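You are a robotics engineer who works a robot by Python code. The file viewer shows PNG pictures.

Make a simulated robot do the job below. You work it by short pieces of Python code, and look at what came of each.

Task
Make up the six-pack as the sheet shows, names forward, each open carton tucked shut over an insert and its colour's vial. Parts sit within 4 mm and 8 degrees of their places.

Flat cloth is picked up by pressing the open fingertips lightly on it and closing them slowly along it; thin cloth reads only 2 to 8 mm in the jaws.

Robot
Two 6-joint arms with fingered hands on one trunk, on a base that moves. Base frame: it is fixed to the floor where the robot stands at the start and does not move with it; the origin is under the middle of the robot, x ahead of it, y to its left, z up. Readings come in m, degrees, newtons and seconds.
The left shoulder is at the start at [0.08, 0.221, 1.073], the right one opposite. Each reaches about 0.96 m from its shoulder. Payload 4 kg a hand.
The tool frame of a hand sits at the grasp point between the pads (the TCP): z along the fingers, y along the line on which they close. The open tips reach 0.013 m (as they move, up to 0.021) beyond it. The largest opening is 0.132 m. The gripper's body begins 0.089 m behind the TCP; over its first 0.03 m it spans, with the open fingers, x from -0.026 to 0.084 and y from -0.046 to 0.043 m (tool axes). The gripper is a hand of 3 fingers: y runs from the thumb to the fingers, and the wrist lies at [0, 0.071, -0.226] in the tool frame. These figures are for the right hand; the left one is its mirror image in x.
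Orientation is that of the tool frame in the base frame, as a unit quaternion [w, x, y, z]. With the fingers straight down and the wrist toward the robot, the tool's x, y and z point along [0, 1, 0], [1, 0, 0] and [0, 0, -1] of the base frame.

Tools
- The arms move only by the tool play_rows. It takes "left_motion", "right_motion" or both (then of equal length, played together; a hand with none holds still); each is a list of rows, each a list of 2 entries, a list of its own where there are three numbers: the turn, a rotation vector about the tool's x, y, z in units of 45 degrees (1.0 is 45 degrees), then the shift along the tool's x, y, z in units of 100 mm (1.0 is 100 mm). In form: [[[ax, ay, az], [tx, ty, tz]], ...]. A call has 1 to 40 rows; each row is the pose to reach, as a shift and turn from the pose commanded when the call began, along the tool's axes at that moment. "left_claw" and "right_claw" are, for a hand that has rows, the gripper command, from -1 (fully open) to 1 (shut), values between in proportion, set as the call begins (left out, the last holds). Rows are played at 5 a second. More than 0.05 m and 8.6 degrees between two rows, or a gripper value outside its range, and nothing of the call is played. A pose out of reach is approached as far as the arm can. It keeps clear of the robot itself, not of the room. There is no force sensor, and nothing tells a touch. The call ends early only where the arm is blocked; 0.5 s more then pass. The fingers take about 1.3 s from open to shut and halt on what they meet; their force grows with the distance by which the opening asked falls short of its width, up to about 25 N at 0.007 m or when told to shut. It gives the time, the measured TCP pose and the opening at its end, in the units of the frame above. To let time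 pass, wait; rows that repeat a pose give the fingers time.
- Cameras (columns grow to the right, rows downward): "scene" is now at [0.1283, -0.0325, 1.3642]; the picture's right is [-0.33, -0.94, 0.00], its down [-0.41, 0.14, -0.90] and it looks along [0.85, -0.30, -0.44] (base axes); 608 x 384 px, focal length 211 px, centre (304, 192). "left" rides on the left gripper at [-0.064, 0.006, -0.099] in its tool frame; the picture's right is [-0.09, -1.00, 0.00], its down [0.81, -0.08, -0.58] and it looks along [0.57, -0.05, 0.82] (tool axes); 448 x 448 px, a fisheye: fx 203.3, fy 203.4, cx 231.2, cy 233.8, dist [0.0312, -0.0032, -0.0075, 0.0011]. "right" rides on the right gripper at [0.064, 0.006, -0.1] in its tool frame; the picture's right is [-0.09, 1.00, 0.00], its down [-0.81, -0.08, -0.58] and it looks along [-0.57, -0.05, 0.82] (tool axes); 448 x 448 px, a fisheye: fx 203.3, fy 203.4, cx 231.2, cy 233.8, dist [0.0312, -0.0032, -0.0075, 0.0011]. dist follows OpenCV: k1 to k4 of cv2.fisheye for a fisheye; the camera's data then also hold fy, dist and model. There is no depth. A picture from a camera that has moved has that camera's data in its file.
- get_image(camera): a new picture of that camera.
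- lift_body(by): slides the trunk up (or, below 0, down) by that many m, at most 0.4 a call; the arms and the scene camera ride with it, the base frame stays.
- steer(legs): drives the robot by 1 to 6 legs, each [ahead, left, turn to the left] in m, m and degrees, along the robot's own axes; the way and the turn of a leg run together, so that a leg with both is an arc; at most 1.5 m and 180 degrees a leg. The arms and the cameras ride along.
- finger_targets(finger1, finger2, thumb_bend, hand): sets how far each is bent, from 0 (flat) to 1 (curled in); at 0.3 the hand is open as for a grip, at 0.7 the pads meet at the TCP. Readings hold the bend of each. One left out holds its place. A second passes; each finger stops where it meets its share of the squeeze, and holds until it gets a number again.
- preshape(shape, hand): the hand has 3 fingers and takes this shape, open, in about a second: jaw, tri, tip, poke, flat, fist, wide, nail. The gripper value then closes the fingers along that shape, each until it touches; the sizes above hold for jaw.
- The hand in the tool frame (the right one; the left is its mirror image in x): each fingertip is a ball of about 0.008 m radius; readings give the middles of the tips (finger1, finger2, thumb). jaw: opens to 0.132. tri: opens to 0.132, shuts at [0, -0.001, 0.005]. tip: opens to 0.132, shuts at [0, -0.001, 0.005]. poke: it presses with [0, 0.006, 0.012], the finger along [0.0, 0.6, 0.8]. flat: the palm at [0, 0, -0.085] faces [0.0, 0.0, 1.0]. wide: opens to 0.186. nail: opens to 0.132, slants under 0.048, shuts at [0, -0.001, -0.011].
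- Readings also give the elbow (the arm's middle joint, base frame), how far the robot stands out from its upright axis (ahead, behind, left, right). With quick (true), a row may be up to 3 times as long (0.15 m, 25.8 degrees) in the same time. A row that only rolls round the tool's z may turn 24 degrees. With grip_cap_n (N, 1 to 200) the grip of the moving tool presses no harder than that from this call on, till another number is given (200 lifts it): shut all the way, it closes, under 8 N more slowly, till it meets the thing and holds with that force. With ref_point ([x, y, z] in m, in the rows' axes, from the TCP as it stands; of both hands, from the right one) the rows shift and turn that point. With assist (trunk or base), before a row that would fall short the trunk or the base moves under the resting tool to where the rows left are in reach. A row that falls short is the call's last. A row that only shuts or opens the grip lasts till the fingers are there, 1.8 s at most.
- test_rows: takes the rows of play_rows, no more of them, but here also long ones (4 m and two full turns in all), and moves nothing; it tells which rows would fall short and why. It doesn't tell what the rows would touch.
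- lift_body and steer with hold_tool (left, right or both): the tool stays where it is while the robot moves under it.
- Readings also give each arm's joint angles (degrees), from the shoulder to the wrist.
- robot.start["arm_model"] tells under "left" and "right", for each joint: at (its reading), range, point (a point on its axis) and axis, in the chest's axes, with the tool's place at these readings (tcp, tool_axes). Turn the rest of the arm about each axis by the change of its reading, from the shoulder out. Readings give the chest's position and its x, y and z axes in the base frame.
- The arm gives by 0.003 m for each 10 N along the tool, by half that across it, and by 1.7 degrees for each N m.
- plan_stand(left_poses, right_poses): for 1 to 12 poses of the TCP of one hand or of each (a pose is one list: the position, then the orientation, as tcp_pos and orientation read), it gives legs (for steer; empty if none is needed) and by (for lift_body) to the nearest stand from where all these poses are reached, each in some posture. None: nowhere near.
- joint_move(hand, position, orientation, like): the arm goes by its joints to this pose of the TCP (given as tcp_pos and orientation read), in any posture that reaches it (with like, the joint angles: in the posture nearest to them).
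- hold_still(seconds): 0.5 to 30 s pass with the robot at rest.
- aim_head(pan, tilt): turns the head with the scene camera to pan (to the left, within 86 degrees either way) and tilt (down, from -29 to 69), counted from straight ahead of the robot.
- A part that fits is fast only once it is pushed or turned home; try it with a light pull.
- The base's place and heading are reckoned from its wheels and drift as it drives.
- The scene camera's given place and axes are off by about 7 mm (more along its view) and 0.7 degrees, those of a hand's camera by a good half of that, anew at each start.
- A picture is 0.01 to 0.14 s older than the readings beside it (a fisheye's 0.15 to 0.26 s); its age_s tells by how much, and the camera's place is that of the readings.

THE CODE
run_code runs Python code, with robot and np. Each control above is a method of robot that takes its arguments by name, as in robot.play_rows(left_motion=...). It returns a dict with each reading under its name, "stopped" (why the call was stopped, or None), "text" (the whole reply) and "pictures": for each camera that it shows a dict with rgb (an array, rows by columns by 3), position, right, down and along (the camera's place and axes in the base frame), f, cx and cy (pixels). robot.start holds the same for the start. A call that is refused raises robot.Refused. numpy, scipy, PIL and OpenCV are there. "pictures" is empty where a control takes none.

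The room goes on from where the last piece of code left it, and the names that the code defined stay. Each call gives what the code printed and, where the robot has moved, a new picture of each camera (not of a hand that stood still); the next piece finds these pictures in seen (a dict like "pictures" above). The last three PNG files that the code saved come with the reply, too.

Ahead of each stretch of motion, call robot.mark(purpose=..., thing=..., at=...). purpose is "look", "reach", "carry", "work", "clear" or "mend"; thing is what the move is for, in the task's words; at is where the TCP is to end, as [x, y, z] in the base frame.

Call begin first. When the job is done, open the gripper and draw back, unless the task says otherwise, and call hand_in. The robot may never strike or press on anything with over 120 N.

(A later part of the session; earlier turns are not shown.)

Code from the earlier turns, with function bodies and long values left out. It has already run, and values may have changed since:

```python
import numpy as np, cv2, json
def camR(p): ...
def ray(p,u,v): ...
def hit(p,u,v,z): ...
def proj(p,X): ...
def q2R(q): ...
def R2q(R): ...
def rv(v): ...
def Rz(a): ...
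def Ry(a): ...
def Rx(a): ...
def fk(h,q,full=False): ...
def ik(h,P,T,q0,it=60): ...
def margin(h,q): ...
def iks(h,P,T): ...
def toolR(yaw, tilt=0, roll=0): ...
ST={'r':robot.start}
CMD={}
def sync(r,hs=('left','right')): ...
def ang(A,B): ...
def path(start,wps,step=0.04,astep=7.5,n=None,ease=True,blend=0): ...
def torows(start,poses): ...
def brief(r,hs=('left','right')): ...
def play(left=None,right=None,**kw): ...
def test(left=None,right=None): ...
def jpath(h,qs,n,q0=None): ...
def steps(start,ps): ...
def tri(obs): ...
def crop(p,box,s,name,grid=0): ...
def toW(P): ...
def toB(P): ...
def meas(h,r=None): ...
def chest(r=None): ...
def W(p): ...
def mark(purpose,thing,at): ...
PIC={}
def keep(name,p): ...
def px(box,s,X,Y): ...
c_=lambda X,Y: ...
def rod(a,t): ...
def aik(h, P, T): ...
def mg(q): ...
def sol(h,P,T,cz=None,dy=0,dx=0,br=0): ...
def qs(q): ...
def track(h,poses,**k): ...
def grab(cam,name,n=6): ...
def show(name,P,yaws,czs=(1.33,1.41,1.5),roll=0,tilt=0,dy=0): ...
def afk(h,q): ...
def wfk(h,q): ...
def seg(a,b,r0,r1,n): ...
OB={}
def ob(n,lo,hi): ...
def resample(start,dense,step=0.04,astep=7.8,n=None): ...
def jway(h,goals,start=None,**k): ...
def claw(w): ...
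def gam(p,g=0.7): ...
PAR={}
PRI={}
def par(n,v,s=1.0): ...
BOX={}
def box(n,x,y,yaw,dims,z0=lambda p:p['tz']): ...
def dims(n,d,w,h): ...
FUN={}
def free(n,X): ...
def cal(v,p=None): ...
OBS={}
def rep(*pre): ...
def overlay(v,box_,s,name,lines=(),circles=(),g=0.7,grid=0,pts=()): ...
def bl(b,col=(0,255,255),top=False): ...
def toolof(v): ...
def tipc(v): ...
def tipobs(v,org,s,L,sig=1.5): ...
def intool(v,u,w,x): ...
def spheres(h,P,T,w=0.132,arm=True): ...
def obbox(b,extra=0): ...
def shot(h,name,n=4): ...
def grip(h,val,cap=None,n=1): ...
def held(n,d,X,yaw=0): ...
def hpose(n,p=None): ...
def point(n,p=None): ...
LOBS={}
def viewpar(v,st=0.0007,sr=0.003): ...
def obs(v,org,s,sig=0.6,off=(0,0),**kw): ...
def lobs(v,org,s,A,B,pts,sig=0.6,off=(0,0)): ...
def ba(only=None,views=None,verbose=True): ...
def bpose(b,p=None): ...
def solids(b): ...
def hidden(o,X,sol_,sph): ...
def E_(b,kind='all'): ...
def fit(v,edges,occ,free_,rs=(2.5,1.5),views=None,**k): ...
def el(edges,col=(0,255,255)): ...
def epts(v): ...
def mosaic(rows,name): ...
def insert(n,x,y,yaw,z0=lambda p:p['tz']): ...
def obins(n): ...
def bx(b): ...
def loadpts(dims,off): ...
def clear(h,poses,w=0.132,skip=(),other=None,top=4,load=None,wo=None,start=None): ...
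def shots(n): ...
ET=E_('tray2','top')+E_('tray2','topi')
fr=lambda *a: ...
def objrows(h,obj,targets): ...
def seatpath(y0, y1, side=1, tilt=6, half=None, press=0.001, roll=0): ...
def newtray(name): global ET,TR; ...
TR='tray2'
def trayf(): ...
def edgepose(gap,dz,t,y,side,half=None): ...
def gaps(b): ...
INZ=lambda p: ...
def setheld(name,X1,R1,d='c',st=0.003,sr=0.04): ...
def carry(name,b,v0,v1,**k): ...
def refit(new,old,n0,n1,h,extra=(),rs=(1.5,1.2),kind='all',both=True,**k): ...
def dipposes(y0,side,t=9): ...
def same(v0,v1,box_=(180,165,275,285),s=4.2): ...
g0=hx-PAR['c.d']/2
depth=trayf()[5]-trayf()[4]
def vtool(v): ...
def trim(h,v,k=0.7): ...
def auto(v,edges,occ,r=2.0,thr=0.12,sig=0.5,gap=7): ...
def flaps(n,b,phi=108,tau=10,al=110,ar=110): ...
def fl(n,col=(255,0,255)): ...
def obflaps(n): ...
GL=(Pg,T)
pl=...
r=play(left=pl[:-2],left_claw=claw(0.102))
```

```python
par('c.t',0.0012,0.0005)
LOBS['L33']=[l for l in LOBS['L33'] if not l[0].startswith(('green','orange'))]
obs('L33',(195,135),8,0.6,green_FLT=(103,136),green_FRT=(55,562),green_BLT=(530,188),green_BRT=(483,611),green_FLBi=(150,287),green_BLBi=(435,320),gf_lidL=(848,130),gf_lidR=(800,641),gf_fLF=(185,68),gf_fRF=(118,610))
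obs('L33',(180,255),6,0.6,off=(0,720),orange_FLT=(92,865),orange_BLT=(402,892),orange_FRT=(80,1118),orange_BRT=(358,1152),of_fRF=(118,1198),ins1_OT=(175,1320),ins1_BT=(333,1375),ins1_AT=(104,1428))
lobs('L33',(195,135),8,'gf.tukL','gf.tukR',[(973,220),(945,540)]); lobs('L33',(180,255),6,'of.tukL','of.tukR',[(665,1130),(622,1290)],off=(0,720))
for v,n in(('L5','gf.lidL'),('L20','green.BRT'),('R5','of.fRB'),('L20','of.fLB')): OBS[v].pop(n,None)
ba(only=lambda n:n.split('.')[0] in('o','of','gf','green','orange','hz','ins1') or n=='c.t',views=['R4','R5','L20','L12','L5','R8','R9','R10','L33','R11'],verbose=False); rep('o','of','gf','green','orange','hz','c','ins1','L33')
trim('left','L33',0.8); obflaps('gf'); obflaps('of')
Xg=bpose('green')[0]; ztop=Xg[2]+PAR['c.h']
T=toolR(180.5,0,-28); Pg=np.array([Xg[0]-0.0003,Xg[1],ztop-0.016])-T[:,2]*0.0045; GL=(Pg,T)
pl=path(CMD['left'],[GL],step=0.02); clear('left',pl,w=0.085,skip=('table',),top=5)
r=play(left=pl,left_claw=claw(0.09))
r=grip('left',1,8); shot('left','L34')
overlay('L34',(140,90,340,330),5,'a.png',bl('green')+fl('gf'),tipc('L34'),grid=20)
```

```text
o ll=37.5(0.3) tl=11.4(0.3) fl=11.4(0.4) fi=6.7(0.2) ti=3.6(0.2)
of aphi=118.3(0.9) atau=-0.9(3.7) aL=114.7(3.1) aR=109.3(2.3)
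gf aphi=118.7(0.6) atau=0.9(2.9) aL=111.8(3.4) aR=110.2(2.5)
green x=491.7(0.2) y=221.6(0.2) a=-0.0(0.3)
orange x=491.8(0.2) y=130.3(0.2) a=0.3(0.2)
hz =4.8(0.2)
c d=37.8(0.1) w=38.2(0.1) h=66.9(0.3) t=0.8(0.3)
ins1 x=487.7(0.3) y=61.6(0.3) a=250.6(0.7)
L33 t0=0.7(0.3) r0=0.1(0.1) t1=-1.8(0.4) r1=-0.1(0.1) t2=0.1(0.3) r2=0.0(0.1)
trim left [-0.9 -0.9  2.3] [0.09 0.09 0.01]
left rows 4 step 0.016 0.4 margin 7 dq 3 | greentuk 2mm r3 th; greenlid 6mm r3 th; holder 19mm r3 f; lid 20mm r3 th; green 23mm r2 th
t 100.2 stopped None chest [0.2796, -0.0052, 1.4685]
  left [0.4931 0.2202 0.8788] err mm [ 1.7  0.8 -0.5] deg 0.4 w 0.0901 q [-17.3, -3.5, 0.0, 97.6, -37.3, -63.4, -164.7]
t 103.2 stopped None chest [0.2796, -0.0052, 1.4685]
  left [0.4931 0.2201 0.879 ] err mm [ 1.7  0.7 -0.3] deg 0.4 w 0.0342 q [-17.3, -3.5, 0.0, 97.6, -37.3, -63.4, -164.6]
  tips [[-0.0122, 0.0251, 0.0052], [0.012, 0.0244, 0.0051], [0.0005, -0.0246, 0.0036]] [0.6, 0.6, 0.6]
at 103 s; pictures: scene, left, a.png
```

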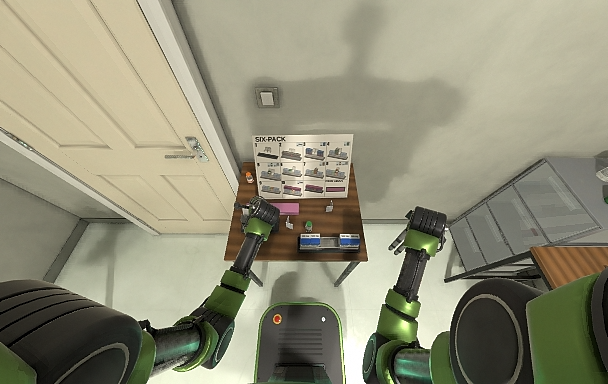

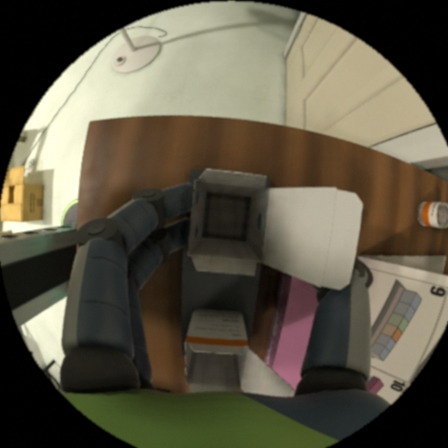

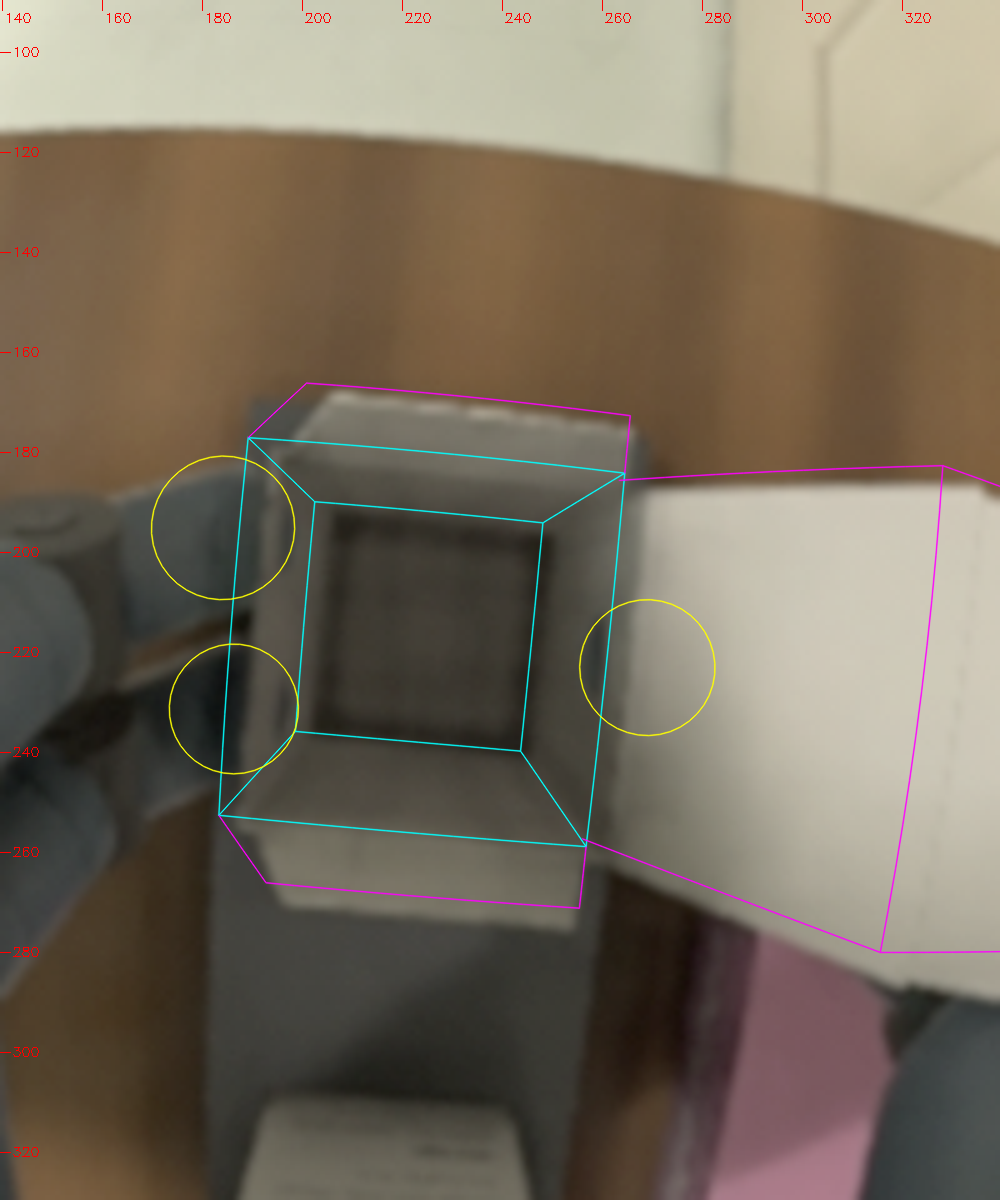

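```python
setheld('hg',*bpose('green')[:2],st=0.005)
obs('L34',(140,90),5,0.6,hg_FLT=(270,450),hg_BLT=(648,488),hg_BRT=(608,862),hg_FRT=(238,828),hg_FLBi=(330,512),hg_BLBi=(555,533),hg_BRBi=(533,755),hg_FRBi=(316,733))
for r_ in(4,2):
    auto('L34',E_('table','top')+E_('lid')+E_('orange','top'),['lid','orange','hg'],r=r_); ba(only=fr('hg'),views=['L34'],verbose=False)
rep('hg','L34'); P,T=vtool('L34'); X,R=hpose('hg'); print(T.T@(X-P))
for k in [k for k in OB if k.startswith('green')]: OB.pop(k)
def objload(h,X,R,pts):
    P,T=CMD[h]; return np.c_[(np.array(pts)@R.T+X-P)@T,np.zeros(len(pts))]
OPEN=[[x,y,z] for x in(-.019,0,.019) for y in(-.019,0,.019) for z in(0,.022,.045,.067)]+[[x,y,z] for x,z in((.031,.088),(.043,.11)) for y in(-.018,0,.018)]+[[x,y,.078] for x in(-.012,.017) for y in(-.024,.024)]
y0=PAR['s2.y']-PAR[TR+'.y']-PAR['c.w']-0.005; tgt=edgepose(0.002,0.008,4,y0,1)
GL=objrows('left',(X,R),[tgt])[0]; P,T=CMD['left']; print(GL[0])
pl=path(CMD['left'],[(P+[0,0,0.018],T),(P+[-0.001,0,0.034],T),([0.44,0.185,0.945],Rz(3)@T),([0.412,0.05,0.972],T),([GL[0][0],GL[0][1]+0.012,0.975],GL[1]),(GL[0]+[0,-0.006,0.045],GL[1]),(GL[0]+[0,-0.003,0.015],GL[1]),GL],step=0.026,blend=0.5)
clear('left',pl,w=0.036,load=objload('left',X,R,OPEN),skip=('table','holder'),top=7); print([np.round(p[0],3).tolist() for p in pl[:4]])
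```

```text
hg p0=492.7(0.3) r0=0.2(0.3) p1=221.6(0.3) r1=-0.3(0.3) p2=824.7(0.6) r2=-0.2(0.3)
L34 t0=-1.5(0.3) r0=-0.2(0.1) t1=-1.5(0.4) r1=-0.0(0.1) t2=0.2(0.2) r2=0.0(0.1)
[ 0.0237 -0.0004  0.0478]
[ 0.4099 -0.1044  0.9153]
left rows 19 step 0.025 1.1 margin 4 dq 5 | s2 5mm r18 LOAD; tray2 8mm r18 LOAD; orange 16mm r4 LOAD; orangefL 16mm r4 LOAD; OTHER 19mm r16 palm/fore; s1b 23mm r11 LOAD; orangefR 26mm r6 LOAD
[[0.491, 0.219, 0.894], [0.485, 0.216, 0.916], [0.467, 0.204, 0.928], [0.449, 0.191, 0.939]]
at 103 s; pictures: none, as the robot has not moved
```

```python
pre=[(P+[0,0,0.010],T),(P+[0,0,0.026],T)]
pl=pre+path(pre[-1],[(P+[-0.002,0,0.04],T),([0.44,0.185,0.948],Rz(3)@T),([0.412,0.05,0.972],T),([GL[0][0],GL[0][1]+0.008,0.975],GL[1]),(GL[0]+[0,-0.006,0.045],GL[1]),(GL[0]+[0,-0.003,0.015],GL[1]),GL],step=0.027,blend=0.5)
clear('left',pl,w=0.036,load=objload('left',X,R,OPEN),skip=('table','holder'),top=3)
mark('carry','green carton',GL[0]-[0,0,0.03])
r=play(left=pl); shots(35)
refit('hg2','hg',34,35,'left',extra=['s1b','s2','s5','s6'],kind='top',rs=(1.2,),st=0.001,sr=0.01); gaps('hg2')
flaps('gf','hg2',118.7,0,111,111)
mosaic([[overlay('L35',(150,100,330,330),4.5,None,bl('hg2')+el(ET)+bl('s2',top=True)+bl('s5',top=True)+fl('gf')),overlay('R35',(260,220,400,380),4.5,None,bl('hg2')+el(ET))]],'a.png')
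```

```text
left rows 20 step 0.025 1.1 margin 4 dq 5 | s2 5mm r19 LOAD; tray2 8mm r19 LOAD; orangefL 16mm r5 LOAD
t 107.8 stopped None chest [0.2786, -0.0072, 1.4698]
  left [ 0.412  -0.1024  0.9146] err mm [ 2.   2.1 -0.7] deg 0.3 w 0.0342 q [-57.3, 20.2, 0.0, 74.5, -43.8, -93.0, -136.3]
refine moved [ 0.3 -0.   0. ] deg [0.1 0.  0.3]
hg2 p0=407.6(0.5) r0=0.3(0.5) p1=-101.9(0.6) r1=3.7(0.5) p2=861.6(0.5) r2=0.3(0.4)
{'FLB': [0.1, 36.4, 11.4], 'FRB': [0.2, -1.8, 11.2], 'BLB': [-1.6, 36.5, 9.0], 'BRB': [-1.5, -1.6, 8.8]}
at 108 s; pictures: scene, left, a.png
```

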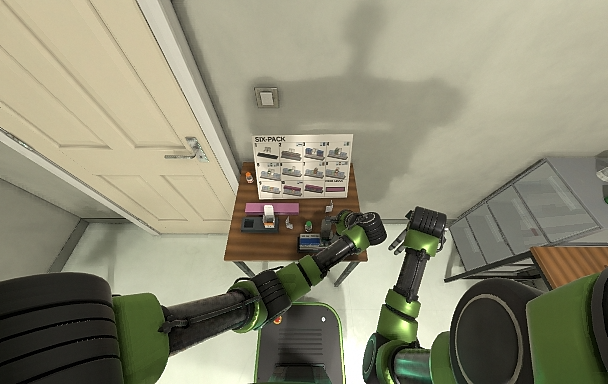

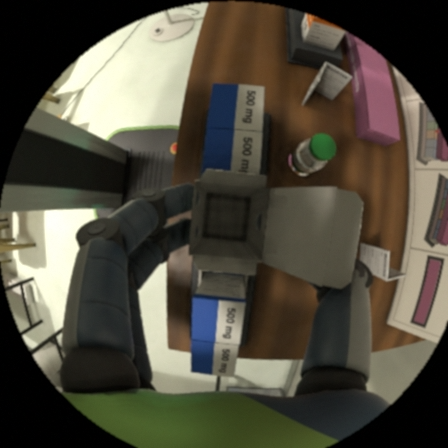

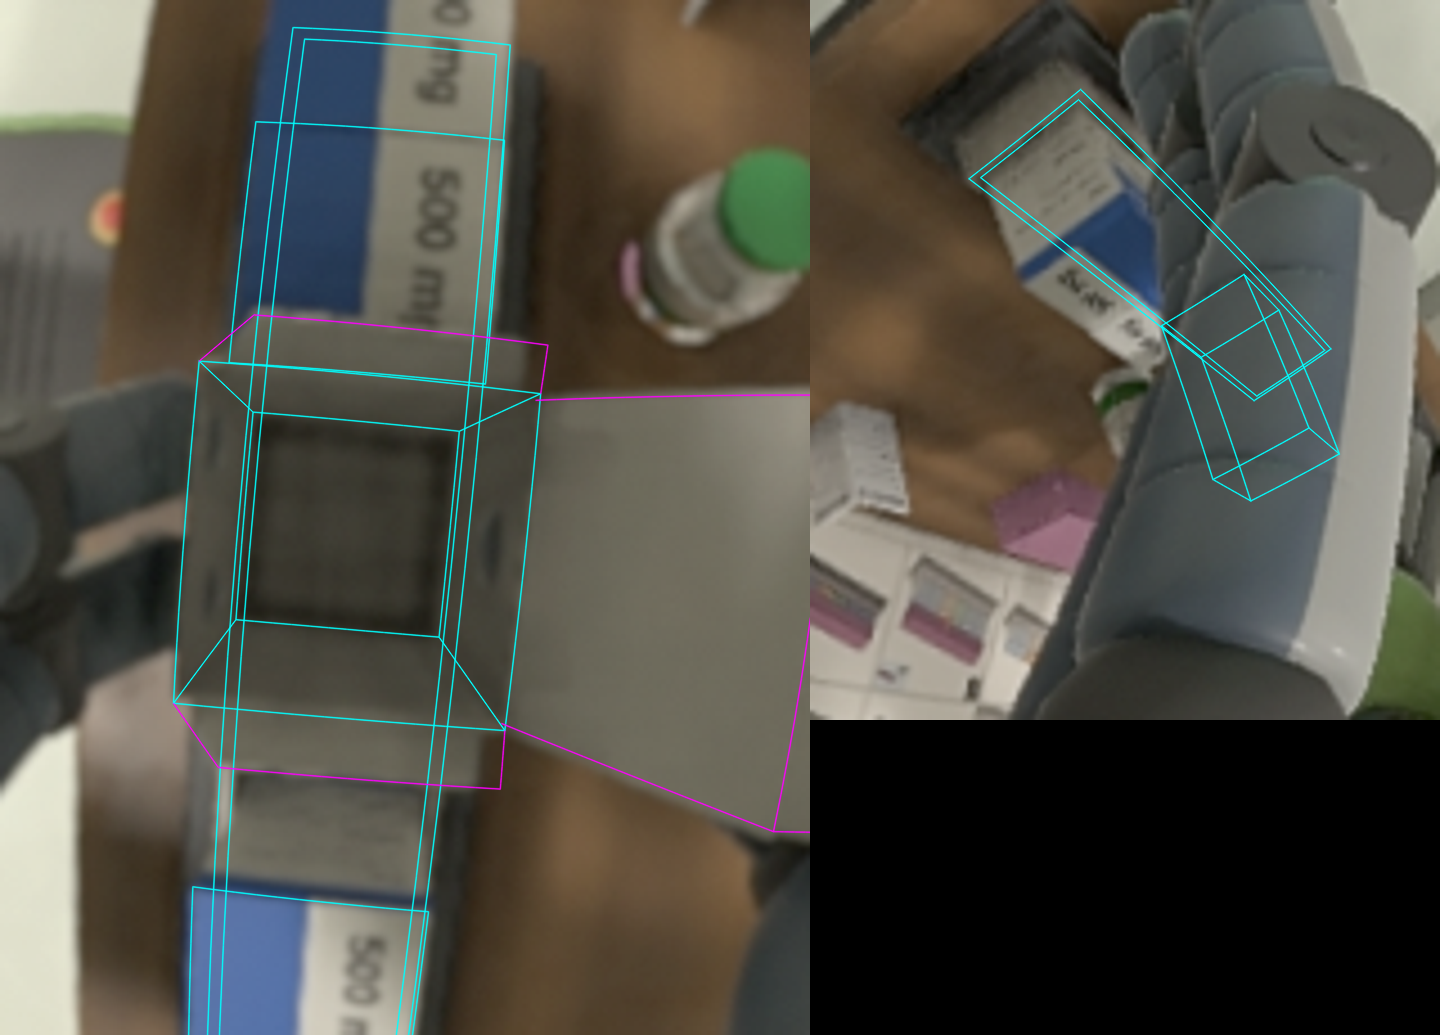

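```python
y0=PAR['s2.y']-PAR[TR+'.y']-PAR['c.w']-0.004
X,R=hpose('hg2'); X=X-[0,0,0.0005]
D=[edgepose(0.0025,0.005,6,y0,1)]+dipposes(y0,1); pl=objrows('left',(X,R),D); clear('left',pl,w=0.036,skip=('table',))
r=play(left=pl); shot('left','L36')
refit('hg3','hg2',35,36,'left',extra=['s1b','s2','s5','s6'],kind='top',rs=(1.2,),both=False,st=0.001,sr=0.01); gaps('hg3')
mosaic([[same('L35','L36',(185,165,275,300),4)]],'a.png')
```

```text
left rows 8 step 0.004 2.7 margin 23 dq 2 | s2 8mm r7 f; tray2 32mm r7 f; s5 37mm r7 f; OTHER 38mm r7 palm/fore
t 109.8 stopped None chest [0.2784, -0.007, 1.4698]
  left [ 0.4118 -0.1058  0.9012] err mm [ 1.8 -2.1  0.8] deg 0.3 w 0.0334 q [-57.7, 19.9, 0.0, 72.5, -44.6, -90.7, -133.6]
refine moved [-0.  -0.2 -0. ] deg [ 0.1 -0.  -0.1]
hg3 p0=409.5(0.6) r0=-0.1(0.5) p1=-103.8(0.6) r1=2.9(0.5) p2=848.1(1.0) r2=0.3(0.5)
{'FLB': [1.9, 34.5, -2.5], 'FRB': [2.0, -3.6, -2.4], 'BLB': [0.3, 34.6, -4.4], 'BRB': [0.4, -3.5, -4.3]}
at 110 s; pictures: scene, left, a.png
```

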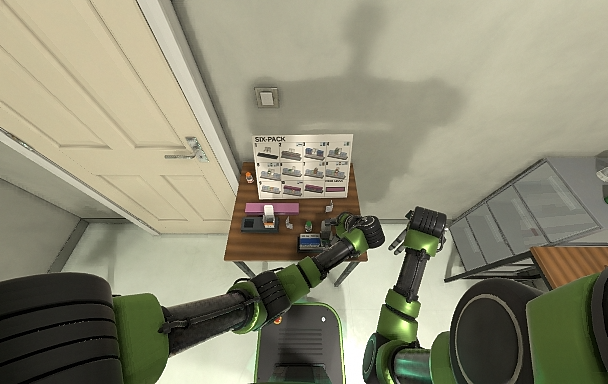

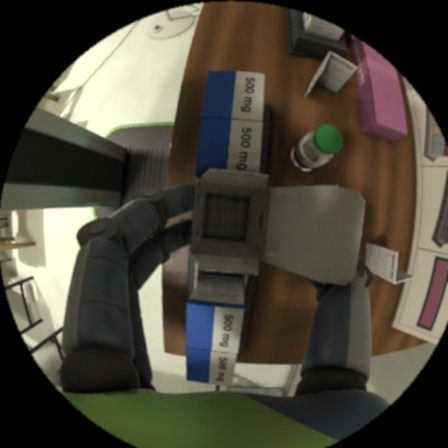

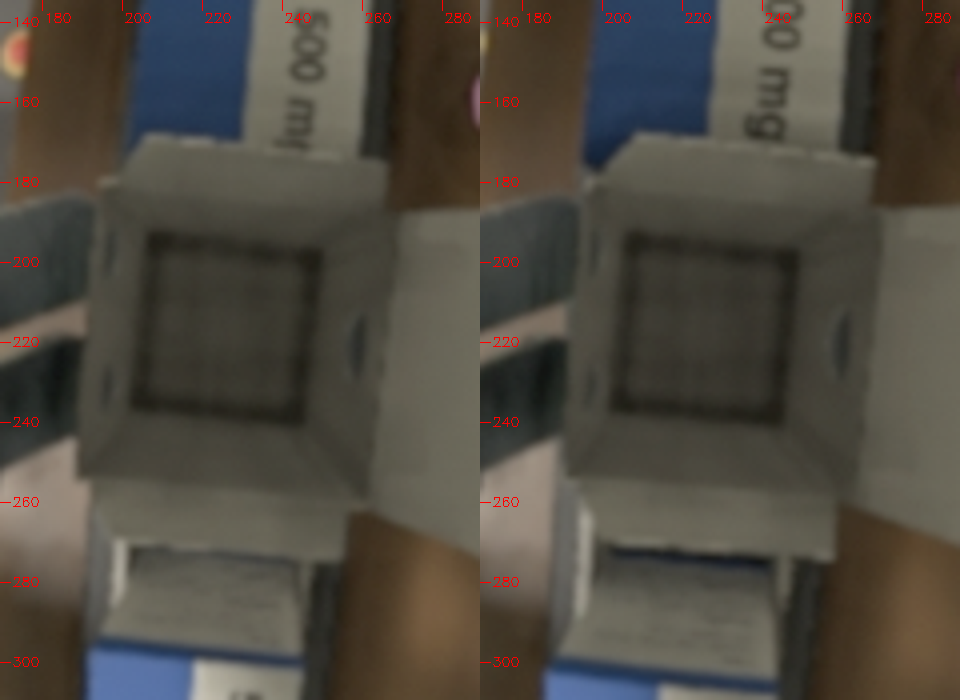

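```python
y1=PAR['s2.y']-PAR[TR+'.y']-PAR['c.w']+0.0003
X,R=hpose('hg3'); X=X-[0,0,0.001]
pl=objrows('left',(X,R),[edgepose(g0,-0.010,0.6,y0,1),edgepose(g0,-0.018,0,y0+0.001,1),edgepose(g0,depth+0.002,0,y1-0.001,1),edgepose(g0,depth+0.0005,0,y1,1),edgepose(g0,depth-0.0003,0,y1,1)])
r=play(left=pl); shot('left','L37')
mark('clear','green carton',CMD['left'][0])
r=play(left=[CMD['left']]*2,left_claw=claw(0.08)); shot('left','L38')
par('s3.x',0.4084,0.002);par('s3.y',-0.1193+y1,0.002);par('s3.a',0.002,0.03); BOX['s3']=('c',INZ); flaps('gf','s3',118.7,0,111,111)
for r_ in(3,1.5):
    auto('L38',E_('s5','tv')+E_('s6','top')+E_('s2','top')+E_('s1b','top')+ET+E_('table','top')+E_('lid'),[TR,'s6','s2','s5','s3','s1b','lid'],r=r_); ba(only=fr(),views=['L38'],verbose=False)
mosaic([[overlay('L38',(160,110,380,330),5.5,None,bl('s3')+bl('s2',top=True)+bl('s5',top=True)+fl('gf'),g=0.55,grid=20)]],'a.png')
```

```text
t 110.9 stopped None chest [0.2783, -0.0073, 1.4699]
  left [ 0.4069 -0.0994  0.8811] err mm [ 0.8 -2.3  0.3] deg 0.2 w 0.0335 q [-58.9, 17.7, 0.0, 71.9, -47.3, -88.3, -130.0]
t 112.5 stopped None chest [0.2786, -0.007, 1.4698]
  left [ 0.406  -0.098   0.8797] err mm [-0.  -0.9 -1.1] deg 0.3 w 0.0798 q [-58.8, 17.6, 0.0, 71.8, -47.2, -88.1, -129.9]
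at 113 s; pictures: scene, left, a.png
```

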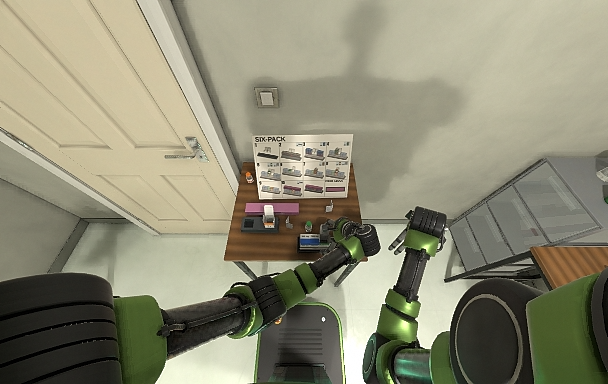

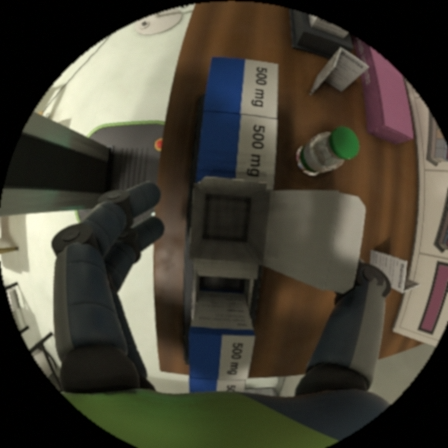

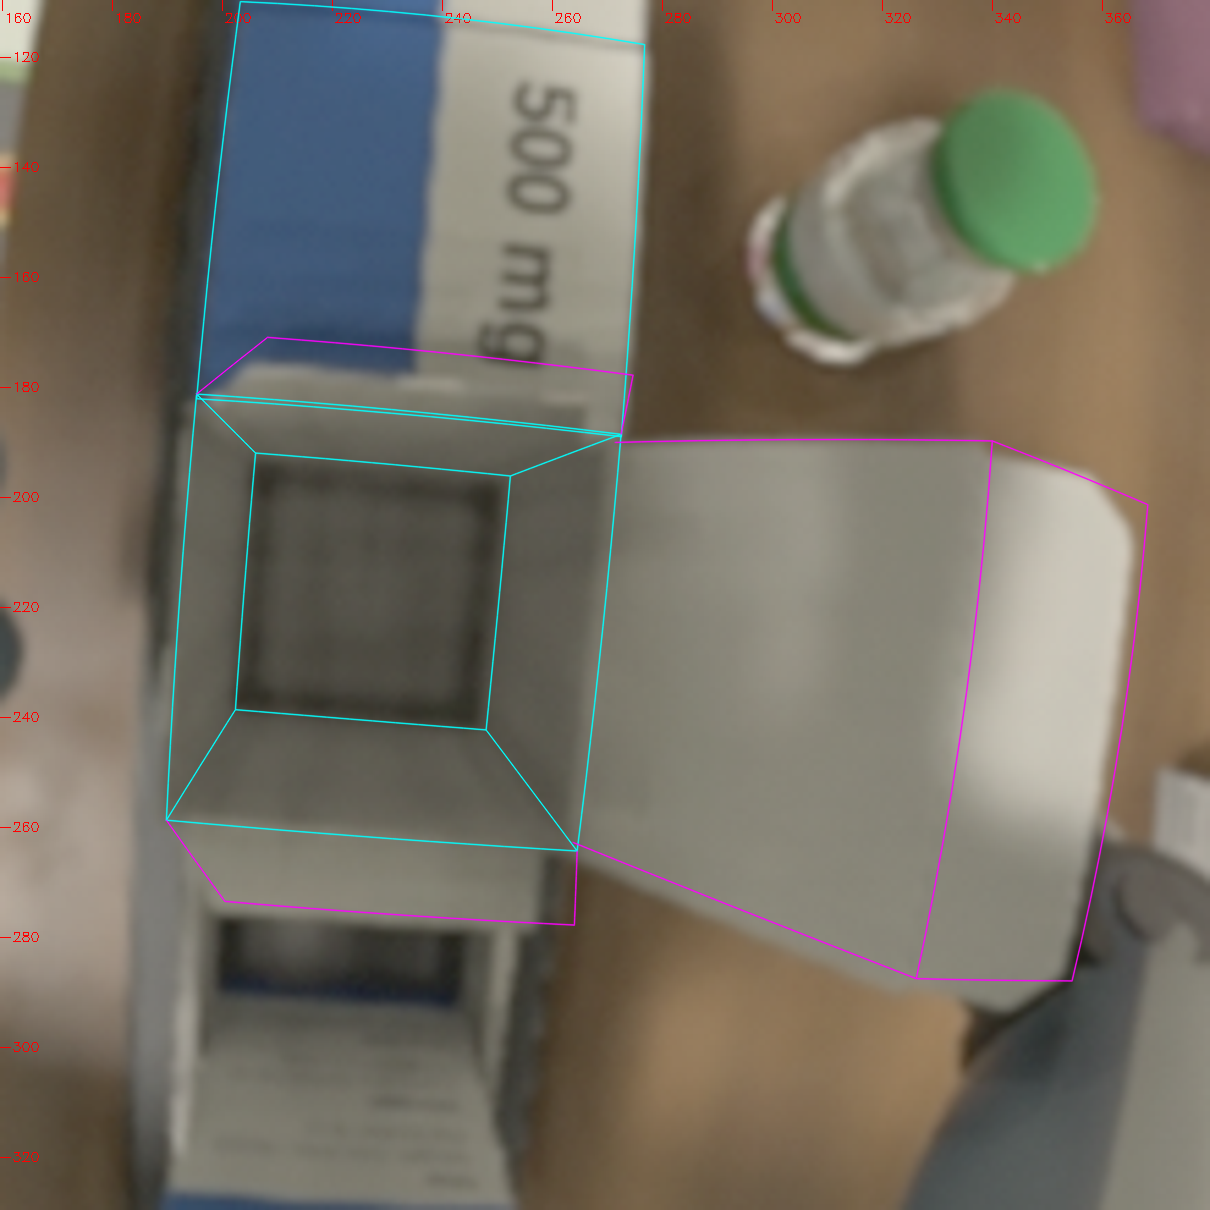

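```python
obs('L38',(160,110),5.5,0.7,s3_FLBi=(262,462),s3_BLBi=(502,482),s3_BRBi=(480,725),s3_FRBi=(242,705),s3_FRT=(165,822),s3_BRT=(572,858),s3_BLT=(615,441),gf_lidL=(992,441),gf_lidR=(908,992),gf_fLF=(250,366),gf_fRF=(218,915),gcap=(1016,180))
ba(only=fr('s3','gf','gcap'),views=['L38','R11','R4','R2','S3'],verbose=False); rep('s3','gf','gcap','L38')
obflaps('gf'); trim('left','L38',0.6)
def inspick(n,depth_=0.005,tilt=5,roll=0,along=0.015):
    a=np.degrees(PAR[n+'.a']); O=point(n+'.OT'); T=toolR(a-90,tilt,roll)
    M=O+along*np.array([np.cos(np.radians(a)),np.sin(np.radians(a)),0])-[0,0,depth_]
    return M-T@[0,-0.0005,0.0042],T
GI=inspick('ins2'); print(GI[0],qs(sol('left',*GI)),qs(sol('left',GI[0]+[0,0,0.025],GI[1])))
P,T=CMD['left']
pl1=path(CMD['left'],[(P+[0,-0.022,0.03],T),(P+[0.002,-0.045,0.065],T)],step=0.025)[:-1]
H=(GI[0]+[0,0,0.028],GI[1])
pl2=path(pl1[-1],[([0.47,-0.15,0.96],toolR(215,5,-15)),(GI[0]+[-0.01,0,0.05],toolR(272,7,-2)),H],step=0.03,astep=8,blend=1.0)
clear('left',pl1,w=0.08,skip=('table',),top=5); clear('left',pl2[:4],w=0.06,skip=('table',),top=5,start=pl1[-1]); clear('left',pl2[4:],w=0.035,skip=('table',),top=5,start=pl2[3])
```

```text
s3 x=408.0(0.2) y=-97.5(0.2) a=0.0(0.3)
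gf aphi=118.5(0.7) atau=0.0(34.4) aL=100.1(2.1) aR=116.4(2.7)
gcap 0=479.4(0.4) 1=-36.8(0.4) 2=876.5(0.7)
L38 t0=-0.5(0.1) r0=0.1(0.1) t1=0.0(0.2) r1=0.1(0.1) t2=1.0(0.1) r2=-0.1(0.0)
trim left [ 1.1 -0.4 -1.4] [-0.06 -0.06 -0.08]
[ 0.5844 -0.1411  0.8707] none none
left rows 4 step 0.020 0.0 margin 21 dq 2 | OTHER -7mm r3 palm/fore; s3tuk 4mm r0 th; s3lid 9mm r2 th; s3 20mm r0 th; s3fR 21mm r1 th
left rows 4 step 0.014 7.7 margin 14 dq 5 | OTHER -4mm r0 palm/fore; s3tuk 11mm r0 th; s3lid 14mm r0 th; s5 31mm r0 f; s3fR 32mm r0 f
left rows 11 step 0.016 7.7 margin -99 dq 9 | ins2B 17mm r10 th; ins2A 23mm r10 th; s3tuk 35mm r0 f; s3lid 39mm r0 f; sheet 44mm r10 f
at 113 s; pictures: none, as the robot has not moved
```

```python
def m_(h,G,cz,dz=0):
    q=sol(h,G[0]+[0,0,dz],G[1],cz=cz); return -99 if q is None else int(round(mg(q)))
for h,n in(('left','ins2'),('left','ins1'),('right','ins1'),('right','ins2')):
    for cz in(1.41,1.47,1.52,1.57):
        s=''
        for roll in(-25,-15,0,15,25):
            G=inspick(n,roll=roll); Dp=(np.array([0.41,-0.082,0.92]),toolR(90,5,roll)); q=sol(h,*G,cz=cz)
            s+=' | %3d: pick %3d %3d (q7 %4s) drop %3d %3d'%(roll,m_(h,G,cz),m_(h,G,cz,0.04),'-' if q is None else int(q[6]),m_(h,Dp,cz),m_(h,Dp,cz,0.045))
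        print(h,n,cz,s)
```

```text
left ins2 1.41  | -25: pick -99 -99 (q7    -) drop  30  25 | -15: pick -99 -99 (q7    -) drop  33  27 |   0: pick -99   4 (q7    -) drop  23  17 |  15: pick   9   2 (q7  -32) drop  16  11 |  25: pick  10   4 (q7  -26) drop  13   8
left ins2 1.47  | -25: pick -99 -99 (q7    -) drop  39  32 | -15: pick -99 -99 (q7    -) drop  41  35 |   0: pick -99 -99 (q7    -) drop  32  26 |  15: pick -99  13 (q7    -) drop  24  18 |  25: pick  23  13 (q7  -16) drop  20  15
left ins2 1.52  | -25: pick -99 -99 (q7    -) drop  47  39 | -15: pick -99 -99 (q7    -) drop  49  42 |   0: pick -99 -99 (q7    -) drop  39  33 |  15: pick -99 -99 (q7    -) drop  31  25 |  25: pick -99 -99 (q7    -) drop  26  21
left ins2 1.57  | -25: pick -99 -99 (q7    -) drop  52  48 | -15: pick -99 -99 (q7    -) drop  53  49 |   0: pick -99 -99 (q7    -) drop  47  40 |  15: pick -99 -99 (q7    -) drop  38  31 |  25: pick -99 -99 (q7    -) drop  34  27
left ins1 1.41  | -25: pick   0  -3 (q7 -171) drop  30  25 | -15: pick  -1  -4 (q7 -173) drop  33  27 |   0: pick  -4  -4 (q7 -176) drop  23  17 |  15: pick  -7  -6 (q7 -179) drop  16  11 |  25: pick  -6  -7 (q7  178) drop  13   8
left ins1 1.47  | -25: pick   6   2 (q7 -166) drop  39  32 | -15: pick   2   0 (q7 -169) drop  41  35 |   0: pick  -4  -4 (q7 -175) drop  32  26 |  15: pick  -6  -8 (q7  177) drop  24  18 |  25: pick  -1  -5 (q7  173) drop  20  15
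left ins1 1.52  | -25: pick  11   7 (q7 -161) drop  47  39 | -15: pick   6   3 (q7 -166) drop  49  42 |   0: pick  -3  -4 (q7 -175) drop  39  33 |  15: pick  -3  -5 (q7  174) drop  31  25 |  25: pick   4   0 (q7  168) drop  26  21
left ins1 1.57  | -25: pick  18  12 (q7 -154) drop  52  48 | -15: pick  10   7 (q7 -161) drop  53  49 |   0: pick  -3  -3 (q7 -174) drop  47  40 |  15: pick   1  -2 (q7  170) drop  38  31 |  25: pick  10   5 (q7  161) drop  34  27
right ins1 1.41  | -25: pick  43  37 (q7 -117) drop   2  -4 | -15: pick  41  34 (q7 -119) drop  -4 -10 |   0: pick  30  24 (q7 -124) drop -13 -19 |  15: pick  22  17 (q7 -128) drop -20 -25 |  25: pick  19  14 (q7 -130) drop -23 -29
right ins1 1.47  | -25: pick  52  46 (q7 -113) drop   9   3 | -15: pick  50  44 (q7 -115) drop   3  -2 |   0: pick  38  33 (q7 -119) drop  -5 -11 |  15: pick  30  25 (q7 -122) drop -12 -18 |  25: pick  27  22 (q7 -122) drop -15 -21
right ins1 1.52  | -25: pick  62  54 (q7 -110) drop  15  10 | -15: pick  57  51 (q7 -111) drop  10   4 |   0: pick  46  40 (q7 -114) drop   2  -4 |  15: pick  38  32 (q7 -116) drop  -5 -11 |  25: pick  36  29 (q7 -115) drop  -8 -14
right ins1 1.57  | -25: pick  66  62 (q7 -105) drop  21  16 | -15: pick  65  59 (q7 -106) drop  17  11 |   0: pick  54  47 (q7 -108) drop   9   3 |  15: pick  40  40 (q7 -108) drop   3  -4 |  25: pick -99  35 (q7    -) drop   0  -7
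right ins2 1.41  | -25: pick   7   0 (q7   97) drop   2  -4 | -15: pick   7   1 (q7   95) drop  -4 -10 |   0: pick  12   7 (q7   89) drop -13 -19 |  15: pick  20  15 (q7   80) drop -20 -25 |  25: pick  28  23 (q7   73) drop -23 -29
right ins2 1.47  | -25: pick -99  11 (q7    -) drop   9   3 | -15: pick  16  10 (q7   88) drop   3  -2 |   0: pick  20  14 (q7   83) drop  -5 -11 |  15: pick  28  23 (q7   75) drop -12 -18 |  25: pick  35  30 (q7   67) drop -15 -21
right ins2 1.52  | -25: pick -99 -99 (q7    -) drop  15  10 | -15: pick  24  18 (q7   80) drop  10   4 |   0: pick  28  21 (q7   78) drop   2  -4 |  15: pick  35  30 (q7   69) drop  -5 -11 |  25: pick  42  37 (q7   61) drop  -8 -14
right ins2 1.57  | -25: pick -99 -99 (q7    -) drop  21  16 | -15: pick -99 -99 (q7    -) drop  17  11 |   0: pick  37  29 (q7   71) drop   9   3 |  15: pick  43  37 (q7   63) drop   3  -4 |  25: pick  49  43 (q7   54) drop   0  -7
at 113 s; pictures: none, as the robot has not moved
```

```python
GI=inspick('ins2',depth_=0.0075,roll=22); print(GI[0],qs(sol('left',*GI)),qs(sol('left',GI[0]+[0,0,0.028],GI[1])))
P,T=CMD['left']
pl1=path(CMD['left'],[(P+[0.002,-0.012,0.025],toolR(180,0,-24)),(P+[0.005,-0.02,0.05],toolR(182,0,-18)),(P+[0.012,-0.022,0.078],toolR(188,0,-11))],step=0.022)[:-1]
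H=(GI[0]+[-0.004,0,0.03],GI[1])
pl2=path(pl1[-1],[([0.47,-0.13,0.975],toolR(222,5,4)),(GI[0]+[-0.025,0,0.06],toolR(272,7,20)),H],step=0.03,astep=8,blend=1.0,ease=True)
clear('left',pl1,w=0.1,skip=('table',),top=5); clear('left',pl2[:4],w=0.1,skip=('table',),top=5,start=pl1[-1]); clear('left',pl2[4:],w=0.035,skip=('table',),top=5,start=pl2[3])
clear('left',[GI],w=0.03,skip=('table',),top=6)
```

```text
[ 0.5828 -0.1414  0.8679] [-45, 48, 19, -34, -90, -18] m17 [-45, 42, 36, -35, -99, -24] m16
left rows 4 step 0.021 6.6 margin 23 dq 5 | s3tuk 3mm r0 th; s3lid 10mm r0 th; s3 30mm r1 f; s3fR 31mm r1 f; s2 34mm r0 f
left rows 4 step 0.011 7.5 margin 16 dq 6 | s3tuk 23mm r0 th; s3lid 32mm r0 th; s3fR 42mm r0 f; s5 50mm r1 f; s3 52mm r0 f
left rows 11 step 0.022 7.5 margin 10 dq 13 | ins2B 14mm r10 th; ins2A 24mm r10 f; s3tuk 30mm r0 f; s3lid 36mm r0 f; sheet 50mm r10 f
left rows 1 step 0.182 111.7 margin 17 dq 0 | ins2B 1mm r0 th; ins2A 14mm r0 th; sheet 34mm r0 f; s3tuk 36mm r0 cam; s3lid 41mm r0 cam; s5 53mm r0 cam
at 113 s; pictures: none, as the robot has not moved
```

```python
mark('clear','green carton',pl2[2][0])
r=play(left=pl1+pl2[:3],left_claw=claw(0.1))
mark('reach','insert',GI[0])
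r=play(left=pl2[3:],left_claw=claw(0.03)); shot('left','L39')
for r_ in(4,2):
    auto('L39',E_('table','top')+E_('lid')+ET+E_('s5','tv')+E_('s6','tv'),['lid',TR,'s5','s6','s3','s2'],r=r_); ba(only=fr(),views=['L39'],verbose=False)
rep('L39')
def il(n,col=(255,0,0)): return [(point(f'{n}.{a}'),point(f'{n}.{b}'),col) for a,b in(('OT','AT'),('OT','BT'),('OT','OB'),('AT','AB'),('BT','BB'),('OB','AB'),('OB','BB'))]
overlay('L39',(140,110,330,280),6,'a.png',il('ins2')+bl('lid'),tipc('L39'),grid=10)
```

```text
t 114.4 stopped None chest [0.2791, -0.007, 1.4698]
  left [ 0.4435 -0.1243  0.9608] err mm [ 1.2 -0.1 -1.2] deg 0.5 w 0.1005 q [-51.4, 18.5, 0.0, 88.5, -38.8, -97.6, -115.2]
t 117.4 stopped None chest [0.2791, -0.0071, 1.4698]
  left [ 0.5788 -0.1412  0.8992] err mm [0.  0.2 1.3] deg 0.5 w 0.0307 q [-45.2, 40.2, 0.0, 40.6, -34.6, -101.8, -25.1]
L39 t0=-0.7(0.5) r0=0.1(0.1) t1=-0.1(0.4) r1=0.0(0.1) t2=1.1(0.4) r2=0.1(0.1)
at 117 s; pictures: scene, left, a.png
```

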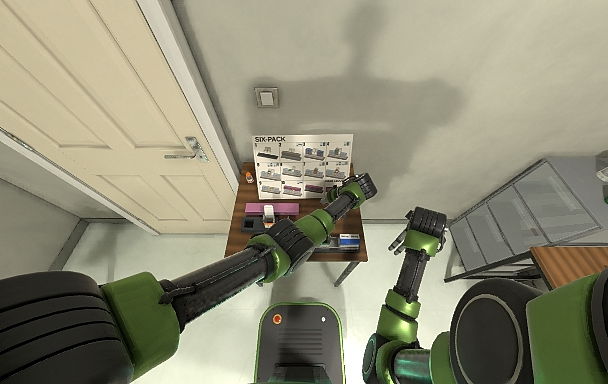

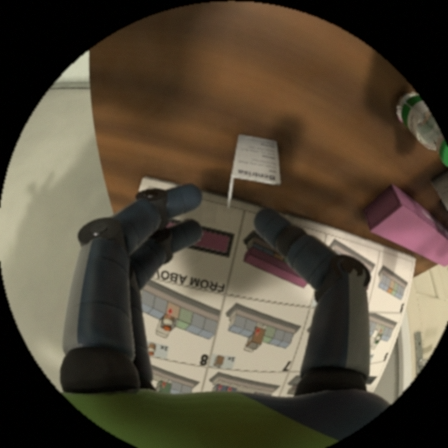

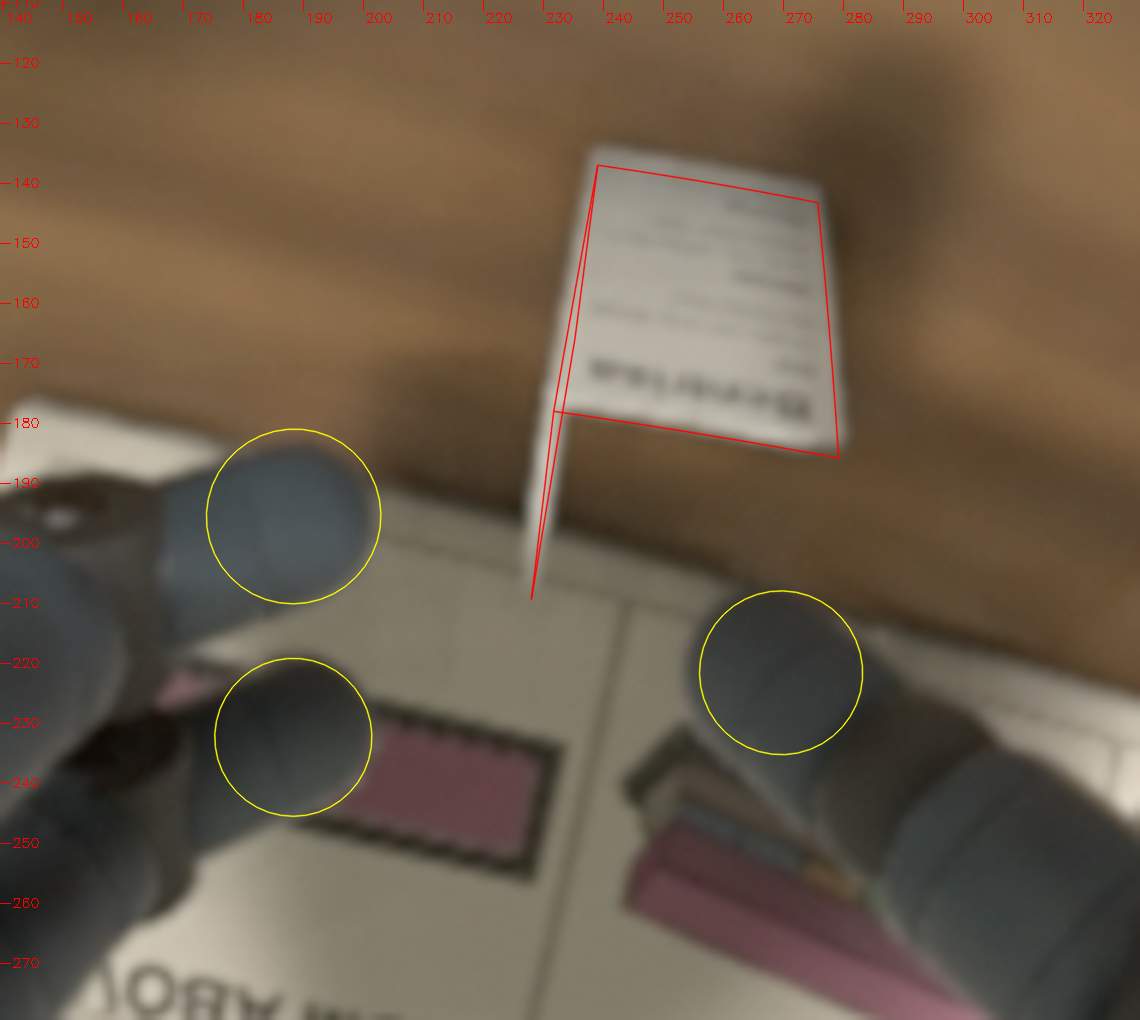

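```python
obs('L39',(140,110),6,0.6,ins2_OB=(597,156),ins2_BB=(820,194),ins2_BT=(841,449),ins2_OT=(555,409),ins2_AT=(530,588))
ba(only=fr(),views=['L39'],verbose=False); rep('L39'); trim('left','L39',0.9)
GI=inspick('ins2',depth_=0.0075,roll=22,along=0.0158)
pl=path(CMD['left'],[(GI[0]+[0,0,0.012],GI[1]),GI],step=0.012)
r=play(left=pl); shot('left','L40a')
r=grip('left',1,5); shot('left','L40')
mosaic([[overlay('L40a',(160,130,310,280),4.5,None,il('ins2'),tipc('L40a'),grid=10),overlay('L40',(160,130,310,280),4.5,None,il('ins2'),tipc('L40'),grid=10)]],'a.png')
```

```text
L39 t0=-0.7(0.3) r0=0.0(0.1) t1=0.3(0.3) r1=0.1(0.1) t2=1.5(0.3) r2=-0.1(0.1)
trim left [-0.   0.8  0.9] [0.26 0.31 0.18]
t 119.5 stopped None chest [0.2791, -0.007, 1.471]
  left [ 0.5838 -0.141   0.8682] err mm [0.2 0.2 0.3] deg 0.1 w 0.0307 q [-44.9, 45.8, 0.0, 24.2, -33.9, -92.2, -19.0]
t 121.5 stopped None chest [0.2792, -0.0071, 1.471]
  left [ 0.5829 -0.1414  0.8684] err mm [-0.7 -0.1  0.5] deg 0.1 w 0.0001 q [-44.9, 45.6, 0.0, 24.5, -33.9, -92.4, -19.0]
  tips [[-0.0114, 0.0047, 0.0044], [0.0122, 0.0077, 0.0041], [-0.0003, -0.0081, 0.0042]] [0.71, 0.7, 0.71]
at 121 s; pictures: scene, left, a.png
```

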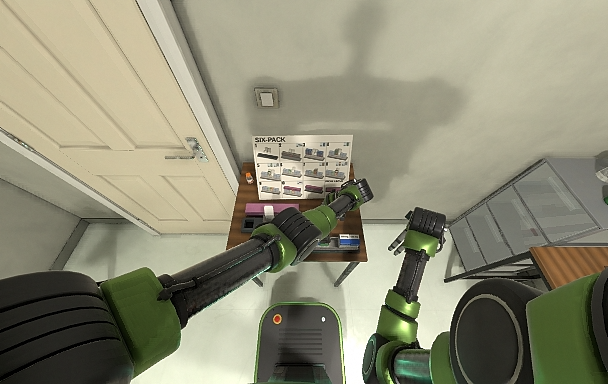

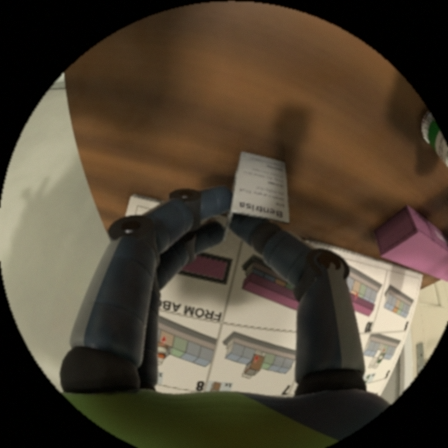

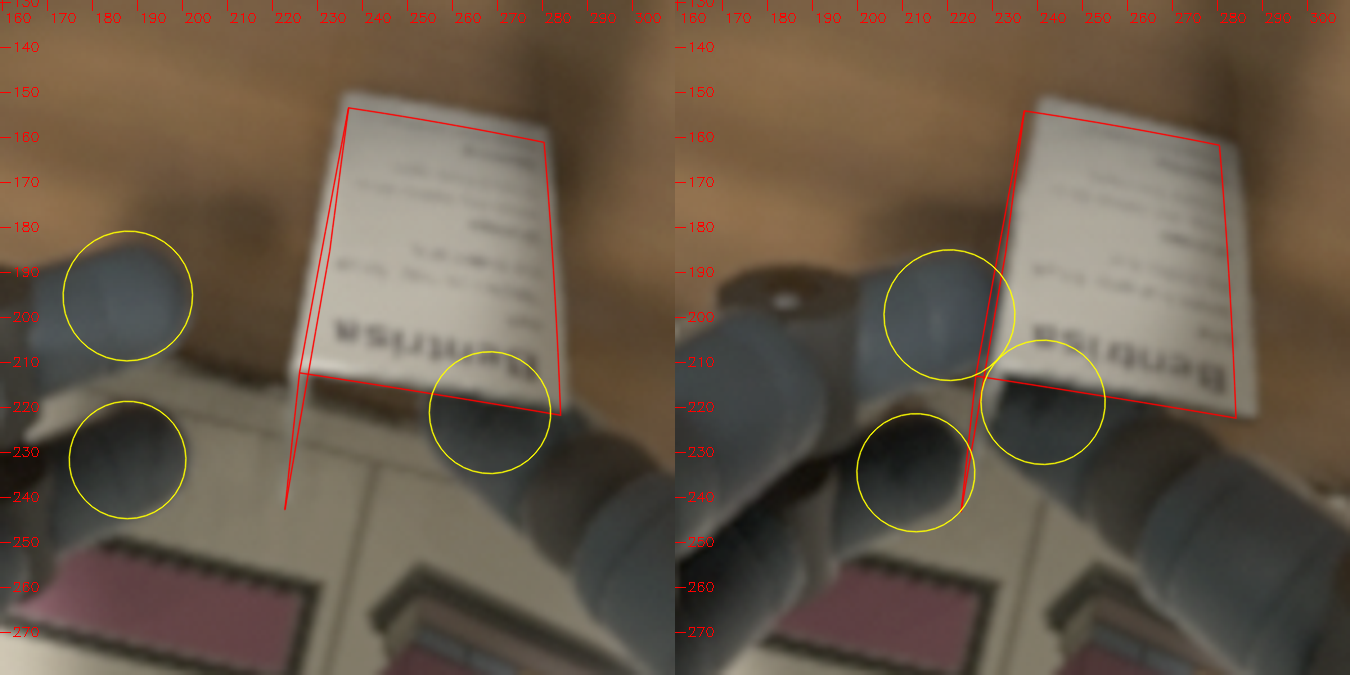

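```python
def hins(n,X,R,st=0.004,sr=0.1):
    setheld(n,X,R,'ins',st,sr)
    for c,l in dict(O=(0,0),A=(1,0),B=(0,1)).items():
        for t in 'TB':
            def f(p,l=l,t=t):
                X,R=hpose(n,p); return X+R@[l[0]*p['ins.l1'],l[1]*p['ins.l2'],p['ins.h'] if t=='T' else 0]
            FUN[f'{n}.{c}{t}']=f
hins('i2',point('ins2.OB'),Rz(np.degrees(PAR['ins2.a'])))
obs('L40a',(160,130),4.5,0.6,ins2_OB=(347,98),ins2_BB=(546,135),ins2_BT=(567,412),ins2_OT=(296,368)); ba(only=fr(),views=['L40a'],verbose=False); rep('L40a')
c0=cal('L40a'); viewpar('L40')
# the hand did not move while closing: give L40 the calibrated pose of L40a
for k in('position','right','down','along'): PIC['L40'][k]=PIC['L40a'][k]
for k in range(3):
    for t in 'tr': PAR[f'L40.{t}{k}']=PAR[f'L40a.{t}{k}']; PRI[f'L40.{t}{k}']=(PAR[f'L40a.{t}{k}'],1e-4)
obs('L40',(160,130),4.5,0.6,off=(675,0),i2_OB=(1043,103),i2_BB=(1236,153),i2_BT=(1256,418),i2_OT=(988,375))
ba(only=fr('i2'),views=['L40']); rep('i2')
OB.pop('ins2A');OB.pop('ins2B')
Xi,Ri=hpose('i2'); Xs,Rs,Ds,_=bpose('s3'); zrim=Xs[2]+Ds[2]
def inspose(dz,off=0.0158): return Xs+Rs@[off,off,Ds[2]+dz],Rs@Rz(180)
GH=objrows('left',(Xi,Ri),[inspose(0.018,0.0145)])[0]; print(GH[0],GH[1][:,2],GH[1][:,1],qs(sol('left',*GH)))
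INS=objload('left',Xi,Ri,[[x,y,z] for x,y in((0,0),(.015,0),(.03,0),(0,.015),(0,.03)) for z in(0,.026,.052)])
P,T=CMD['left']; up=[(P+[0,0,0.008],T),(P+[-0.003,0,0.025],T)]
pl=up+jway('left',[[-44,28,0,70,-20,-95,0],[-38,10,0,103,15,-92,60],(GH[0]+[0,0.01,0.02],GH[1]),GH],start=up[-1],astep=8.2)
clear('left',pl,w=0.002,load=INS,skip=('table',),top=7)
for p in pl[::3]: print(p[0],qs(sol('left',*p)))
```

```text
L40a t0=0.1(0.3) r0=-0.1(0.2) t1=0.3(0.3) r1=-0.0(0.2) t2=1.1(0.6) r2=0.0(0.2)
L40 rms 0.70 {}
i2 p0=569.0(0.7) r0=1.1(0.4) p1=-141.4(0.4) r1=-1.0(0.8) p2=820.7(0.9) r2=10.3(1.1)
[ 0.4072 -0.0814  0.9597] [-0.3597  0.0868 -0.929 ] [-0.0271  0.9943  0.1034] [-31, 15, 90, 39, -98, 140] m17
left rows 30 step 0.021 7.9 margin 15 dq 11 | s3tuk 5mm r25 LOAD; s3lid 7mm r25 LOAD; s3fL 9mm r29 LOAD; s3fR 11mm r29 LOAD; s3 18mm r29 LOAD; s2 19mm r29 LOAD; sheet 27mm r0 LOAD
[ 0.5836 -0.1412  0.8759] [-45, 46, 25, -34, -93, -20] m22
[ 0.5949 -0.1634  0.9138] [-45, 37, 47, -31, -98, -17] m17
[ 0.6056 -0.1821  0.9607] [-44, 30, 66, -22, -95, -4] m20
[ 0.5933 -0.1721  0.9909] [-43, 22, 81, -12, -94, 13] m21
[ 0.5695 -0.1465  1.0092] [-41, 15, 94, 0, -93, 32] m22
[ 0.5416 -0.12    1.0134] [-39, 11, 102, 11, -92, 51] m23
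[ 0.5199 -0.1018  0.9993] [-37, 10, 103, 20, -92, 72] m23
[ 0.4907 -0.0869  0.9868] [-35, 11, 102, 26, -94, 94] m21
[ 0.4539 -0.0772  0.9828] [-33, 12, 101, 33, -97, 116] m18
[ 0.4159 -0.0726  0.9859] [-31, 14, 97, 38, -100, 137] m15
at 121 s; pictures: none, as the robot has not moved
```

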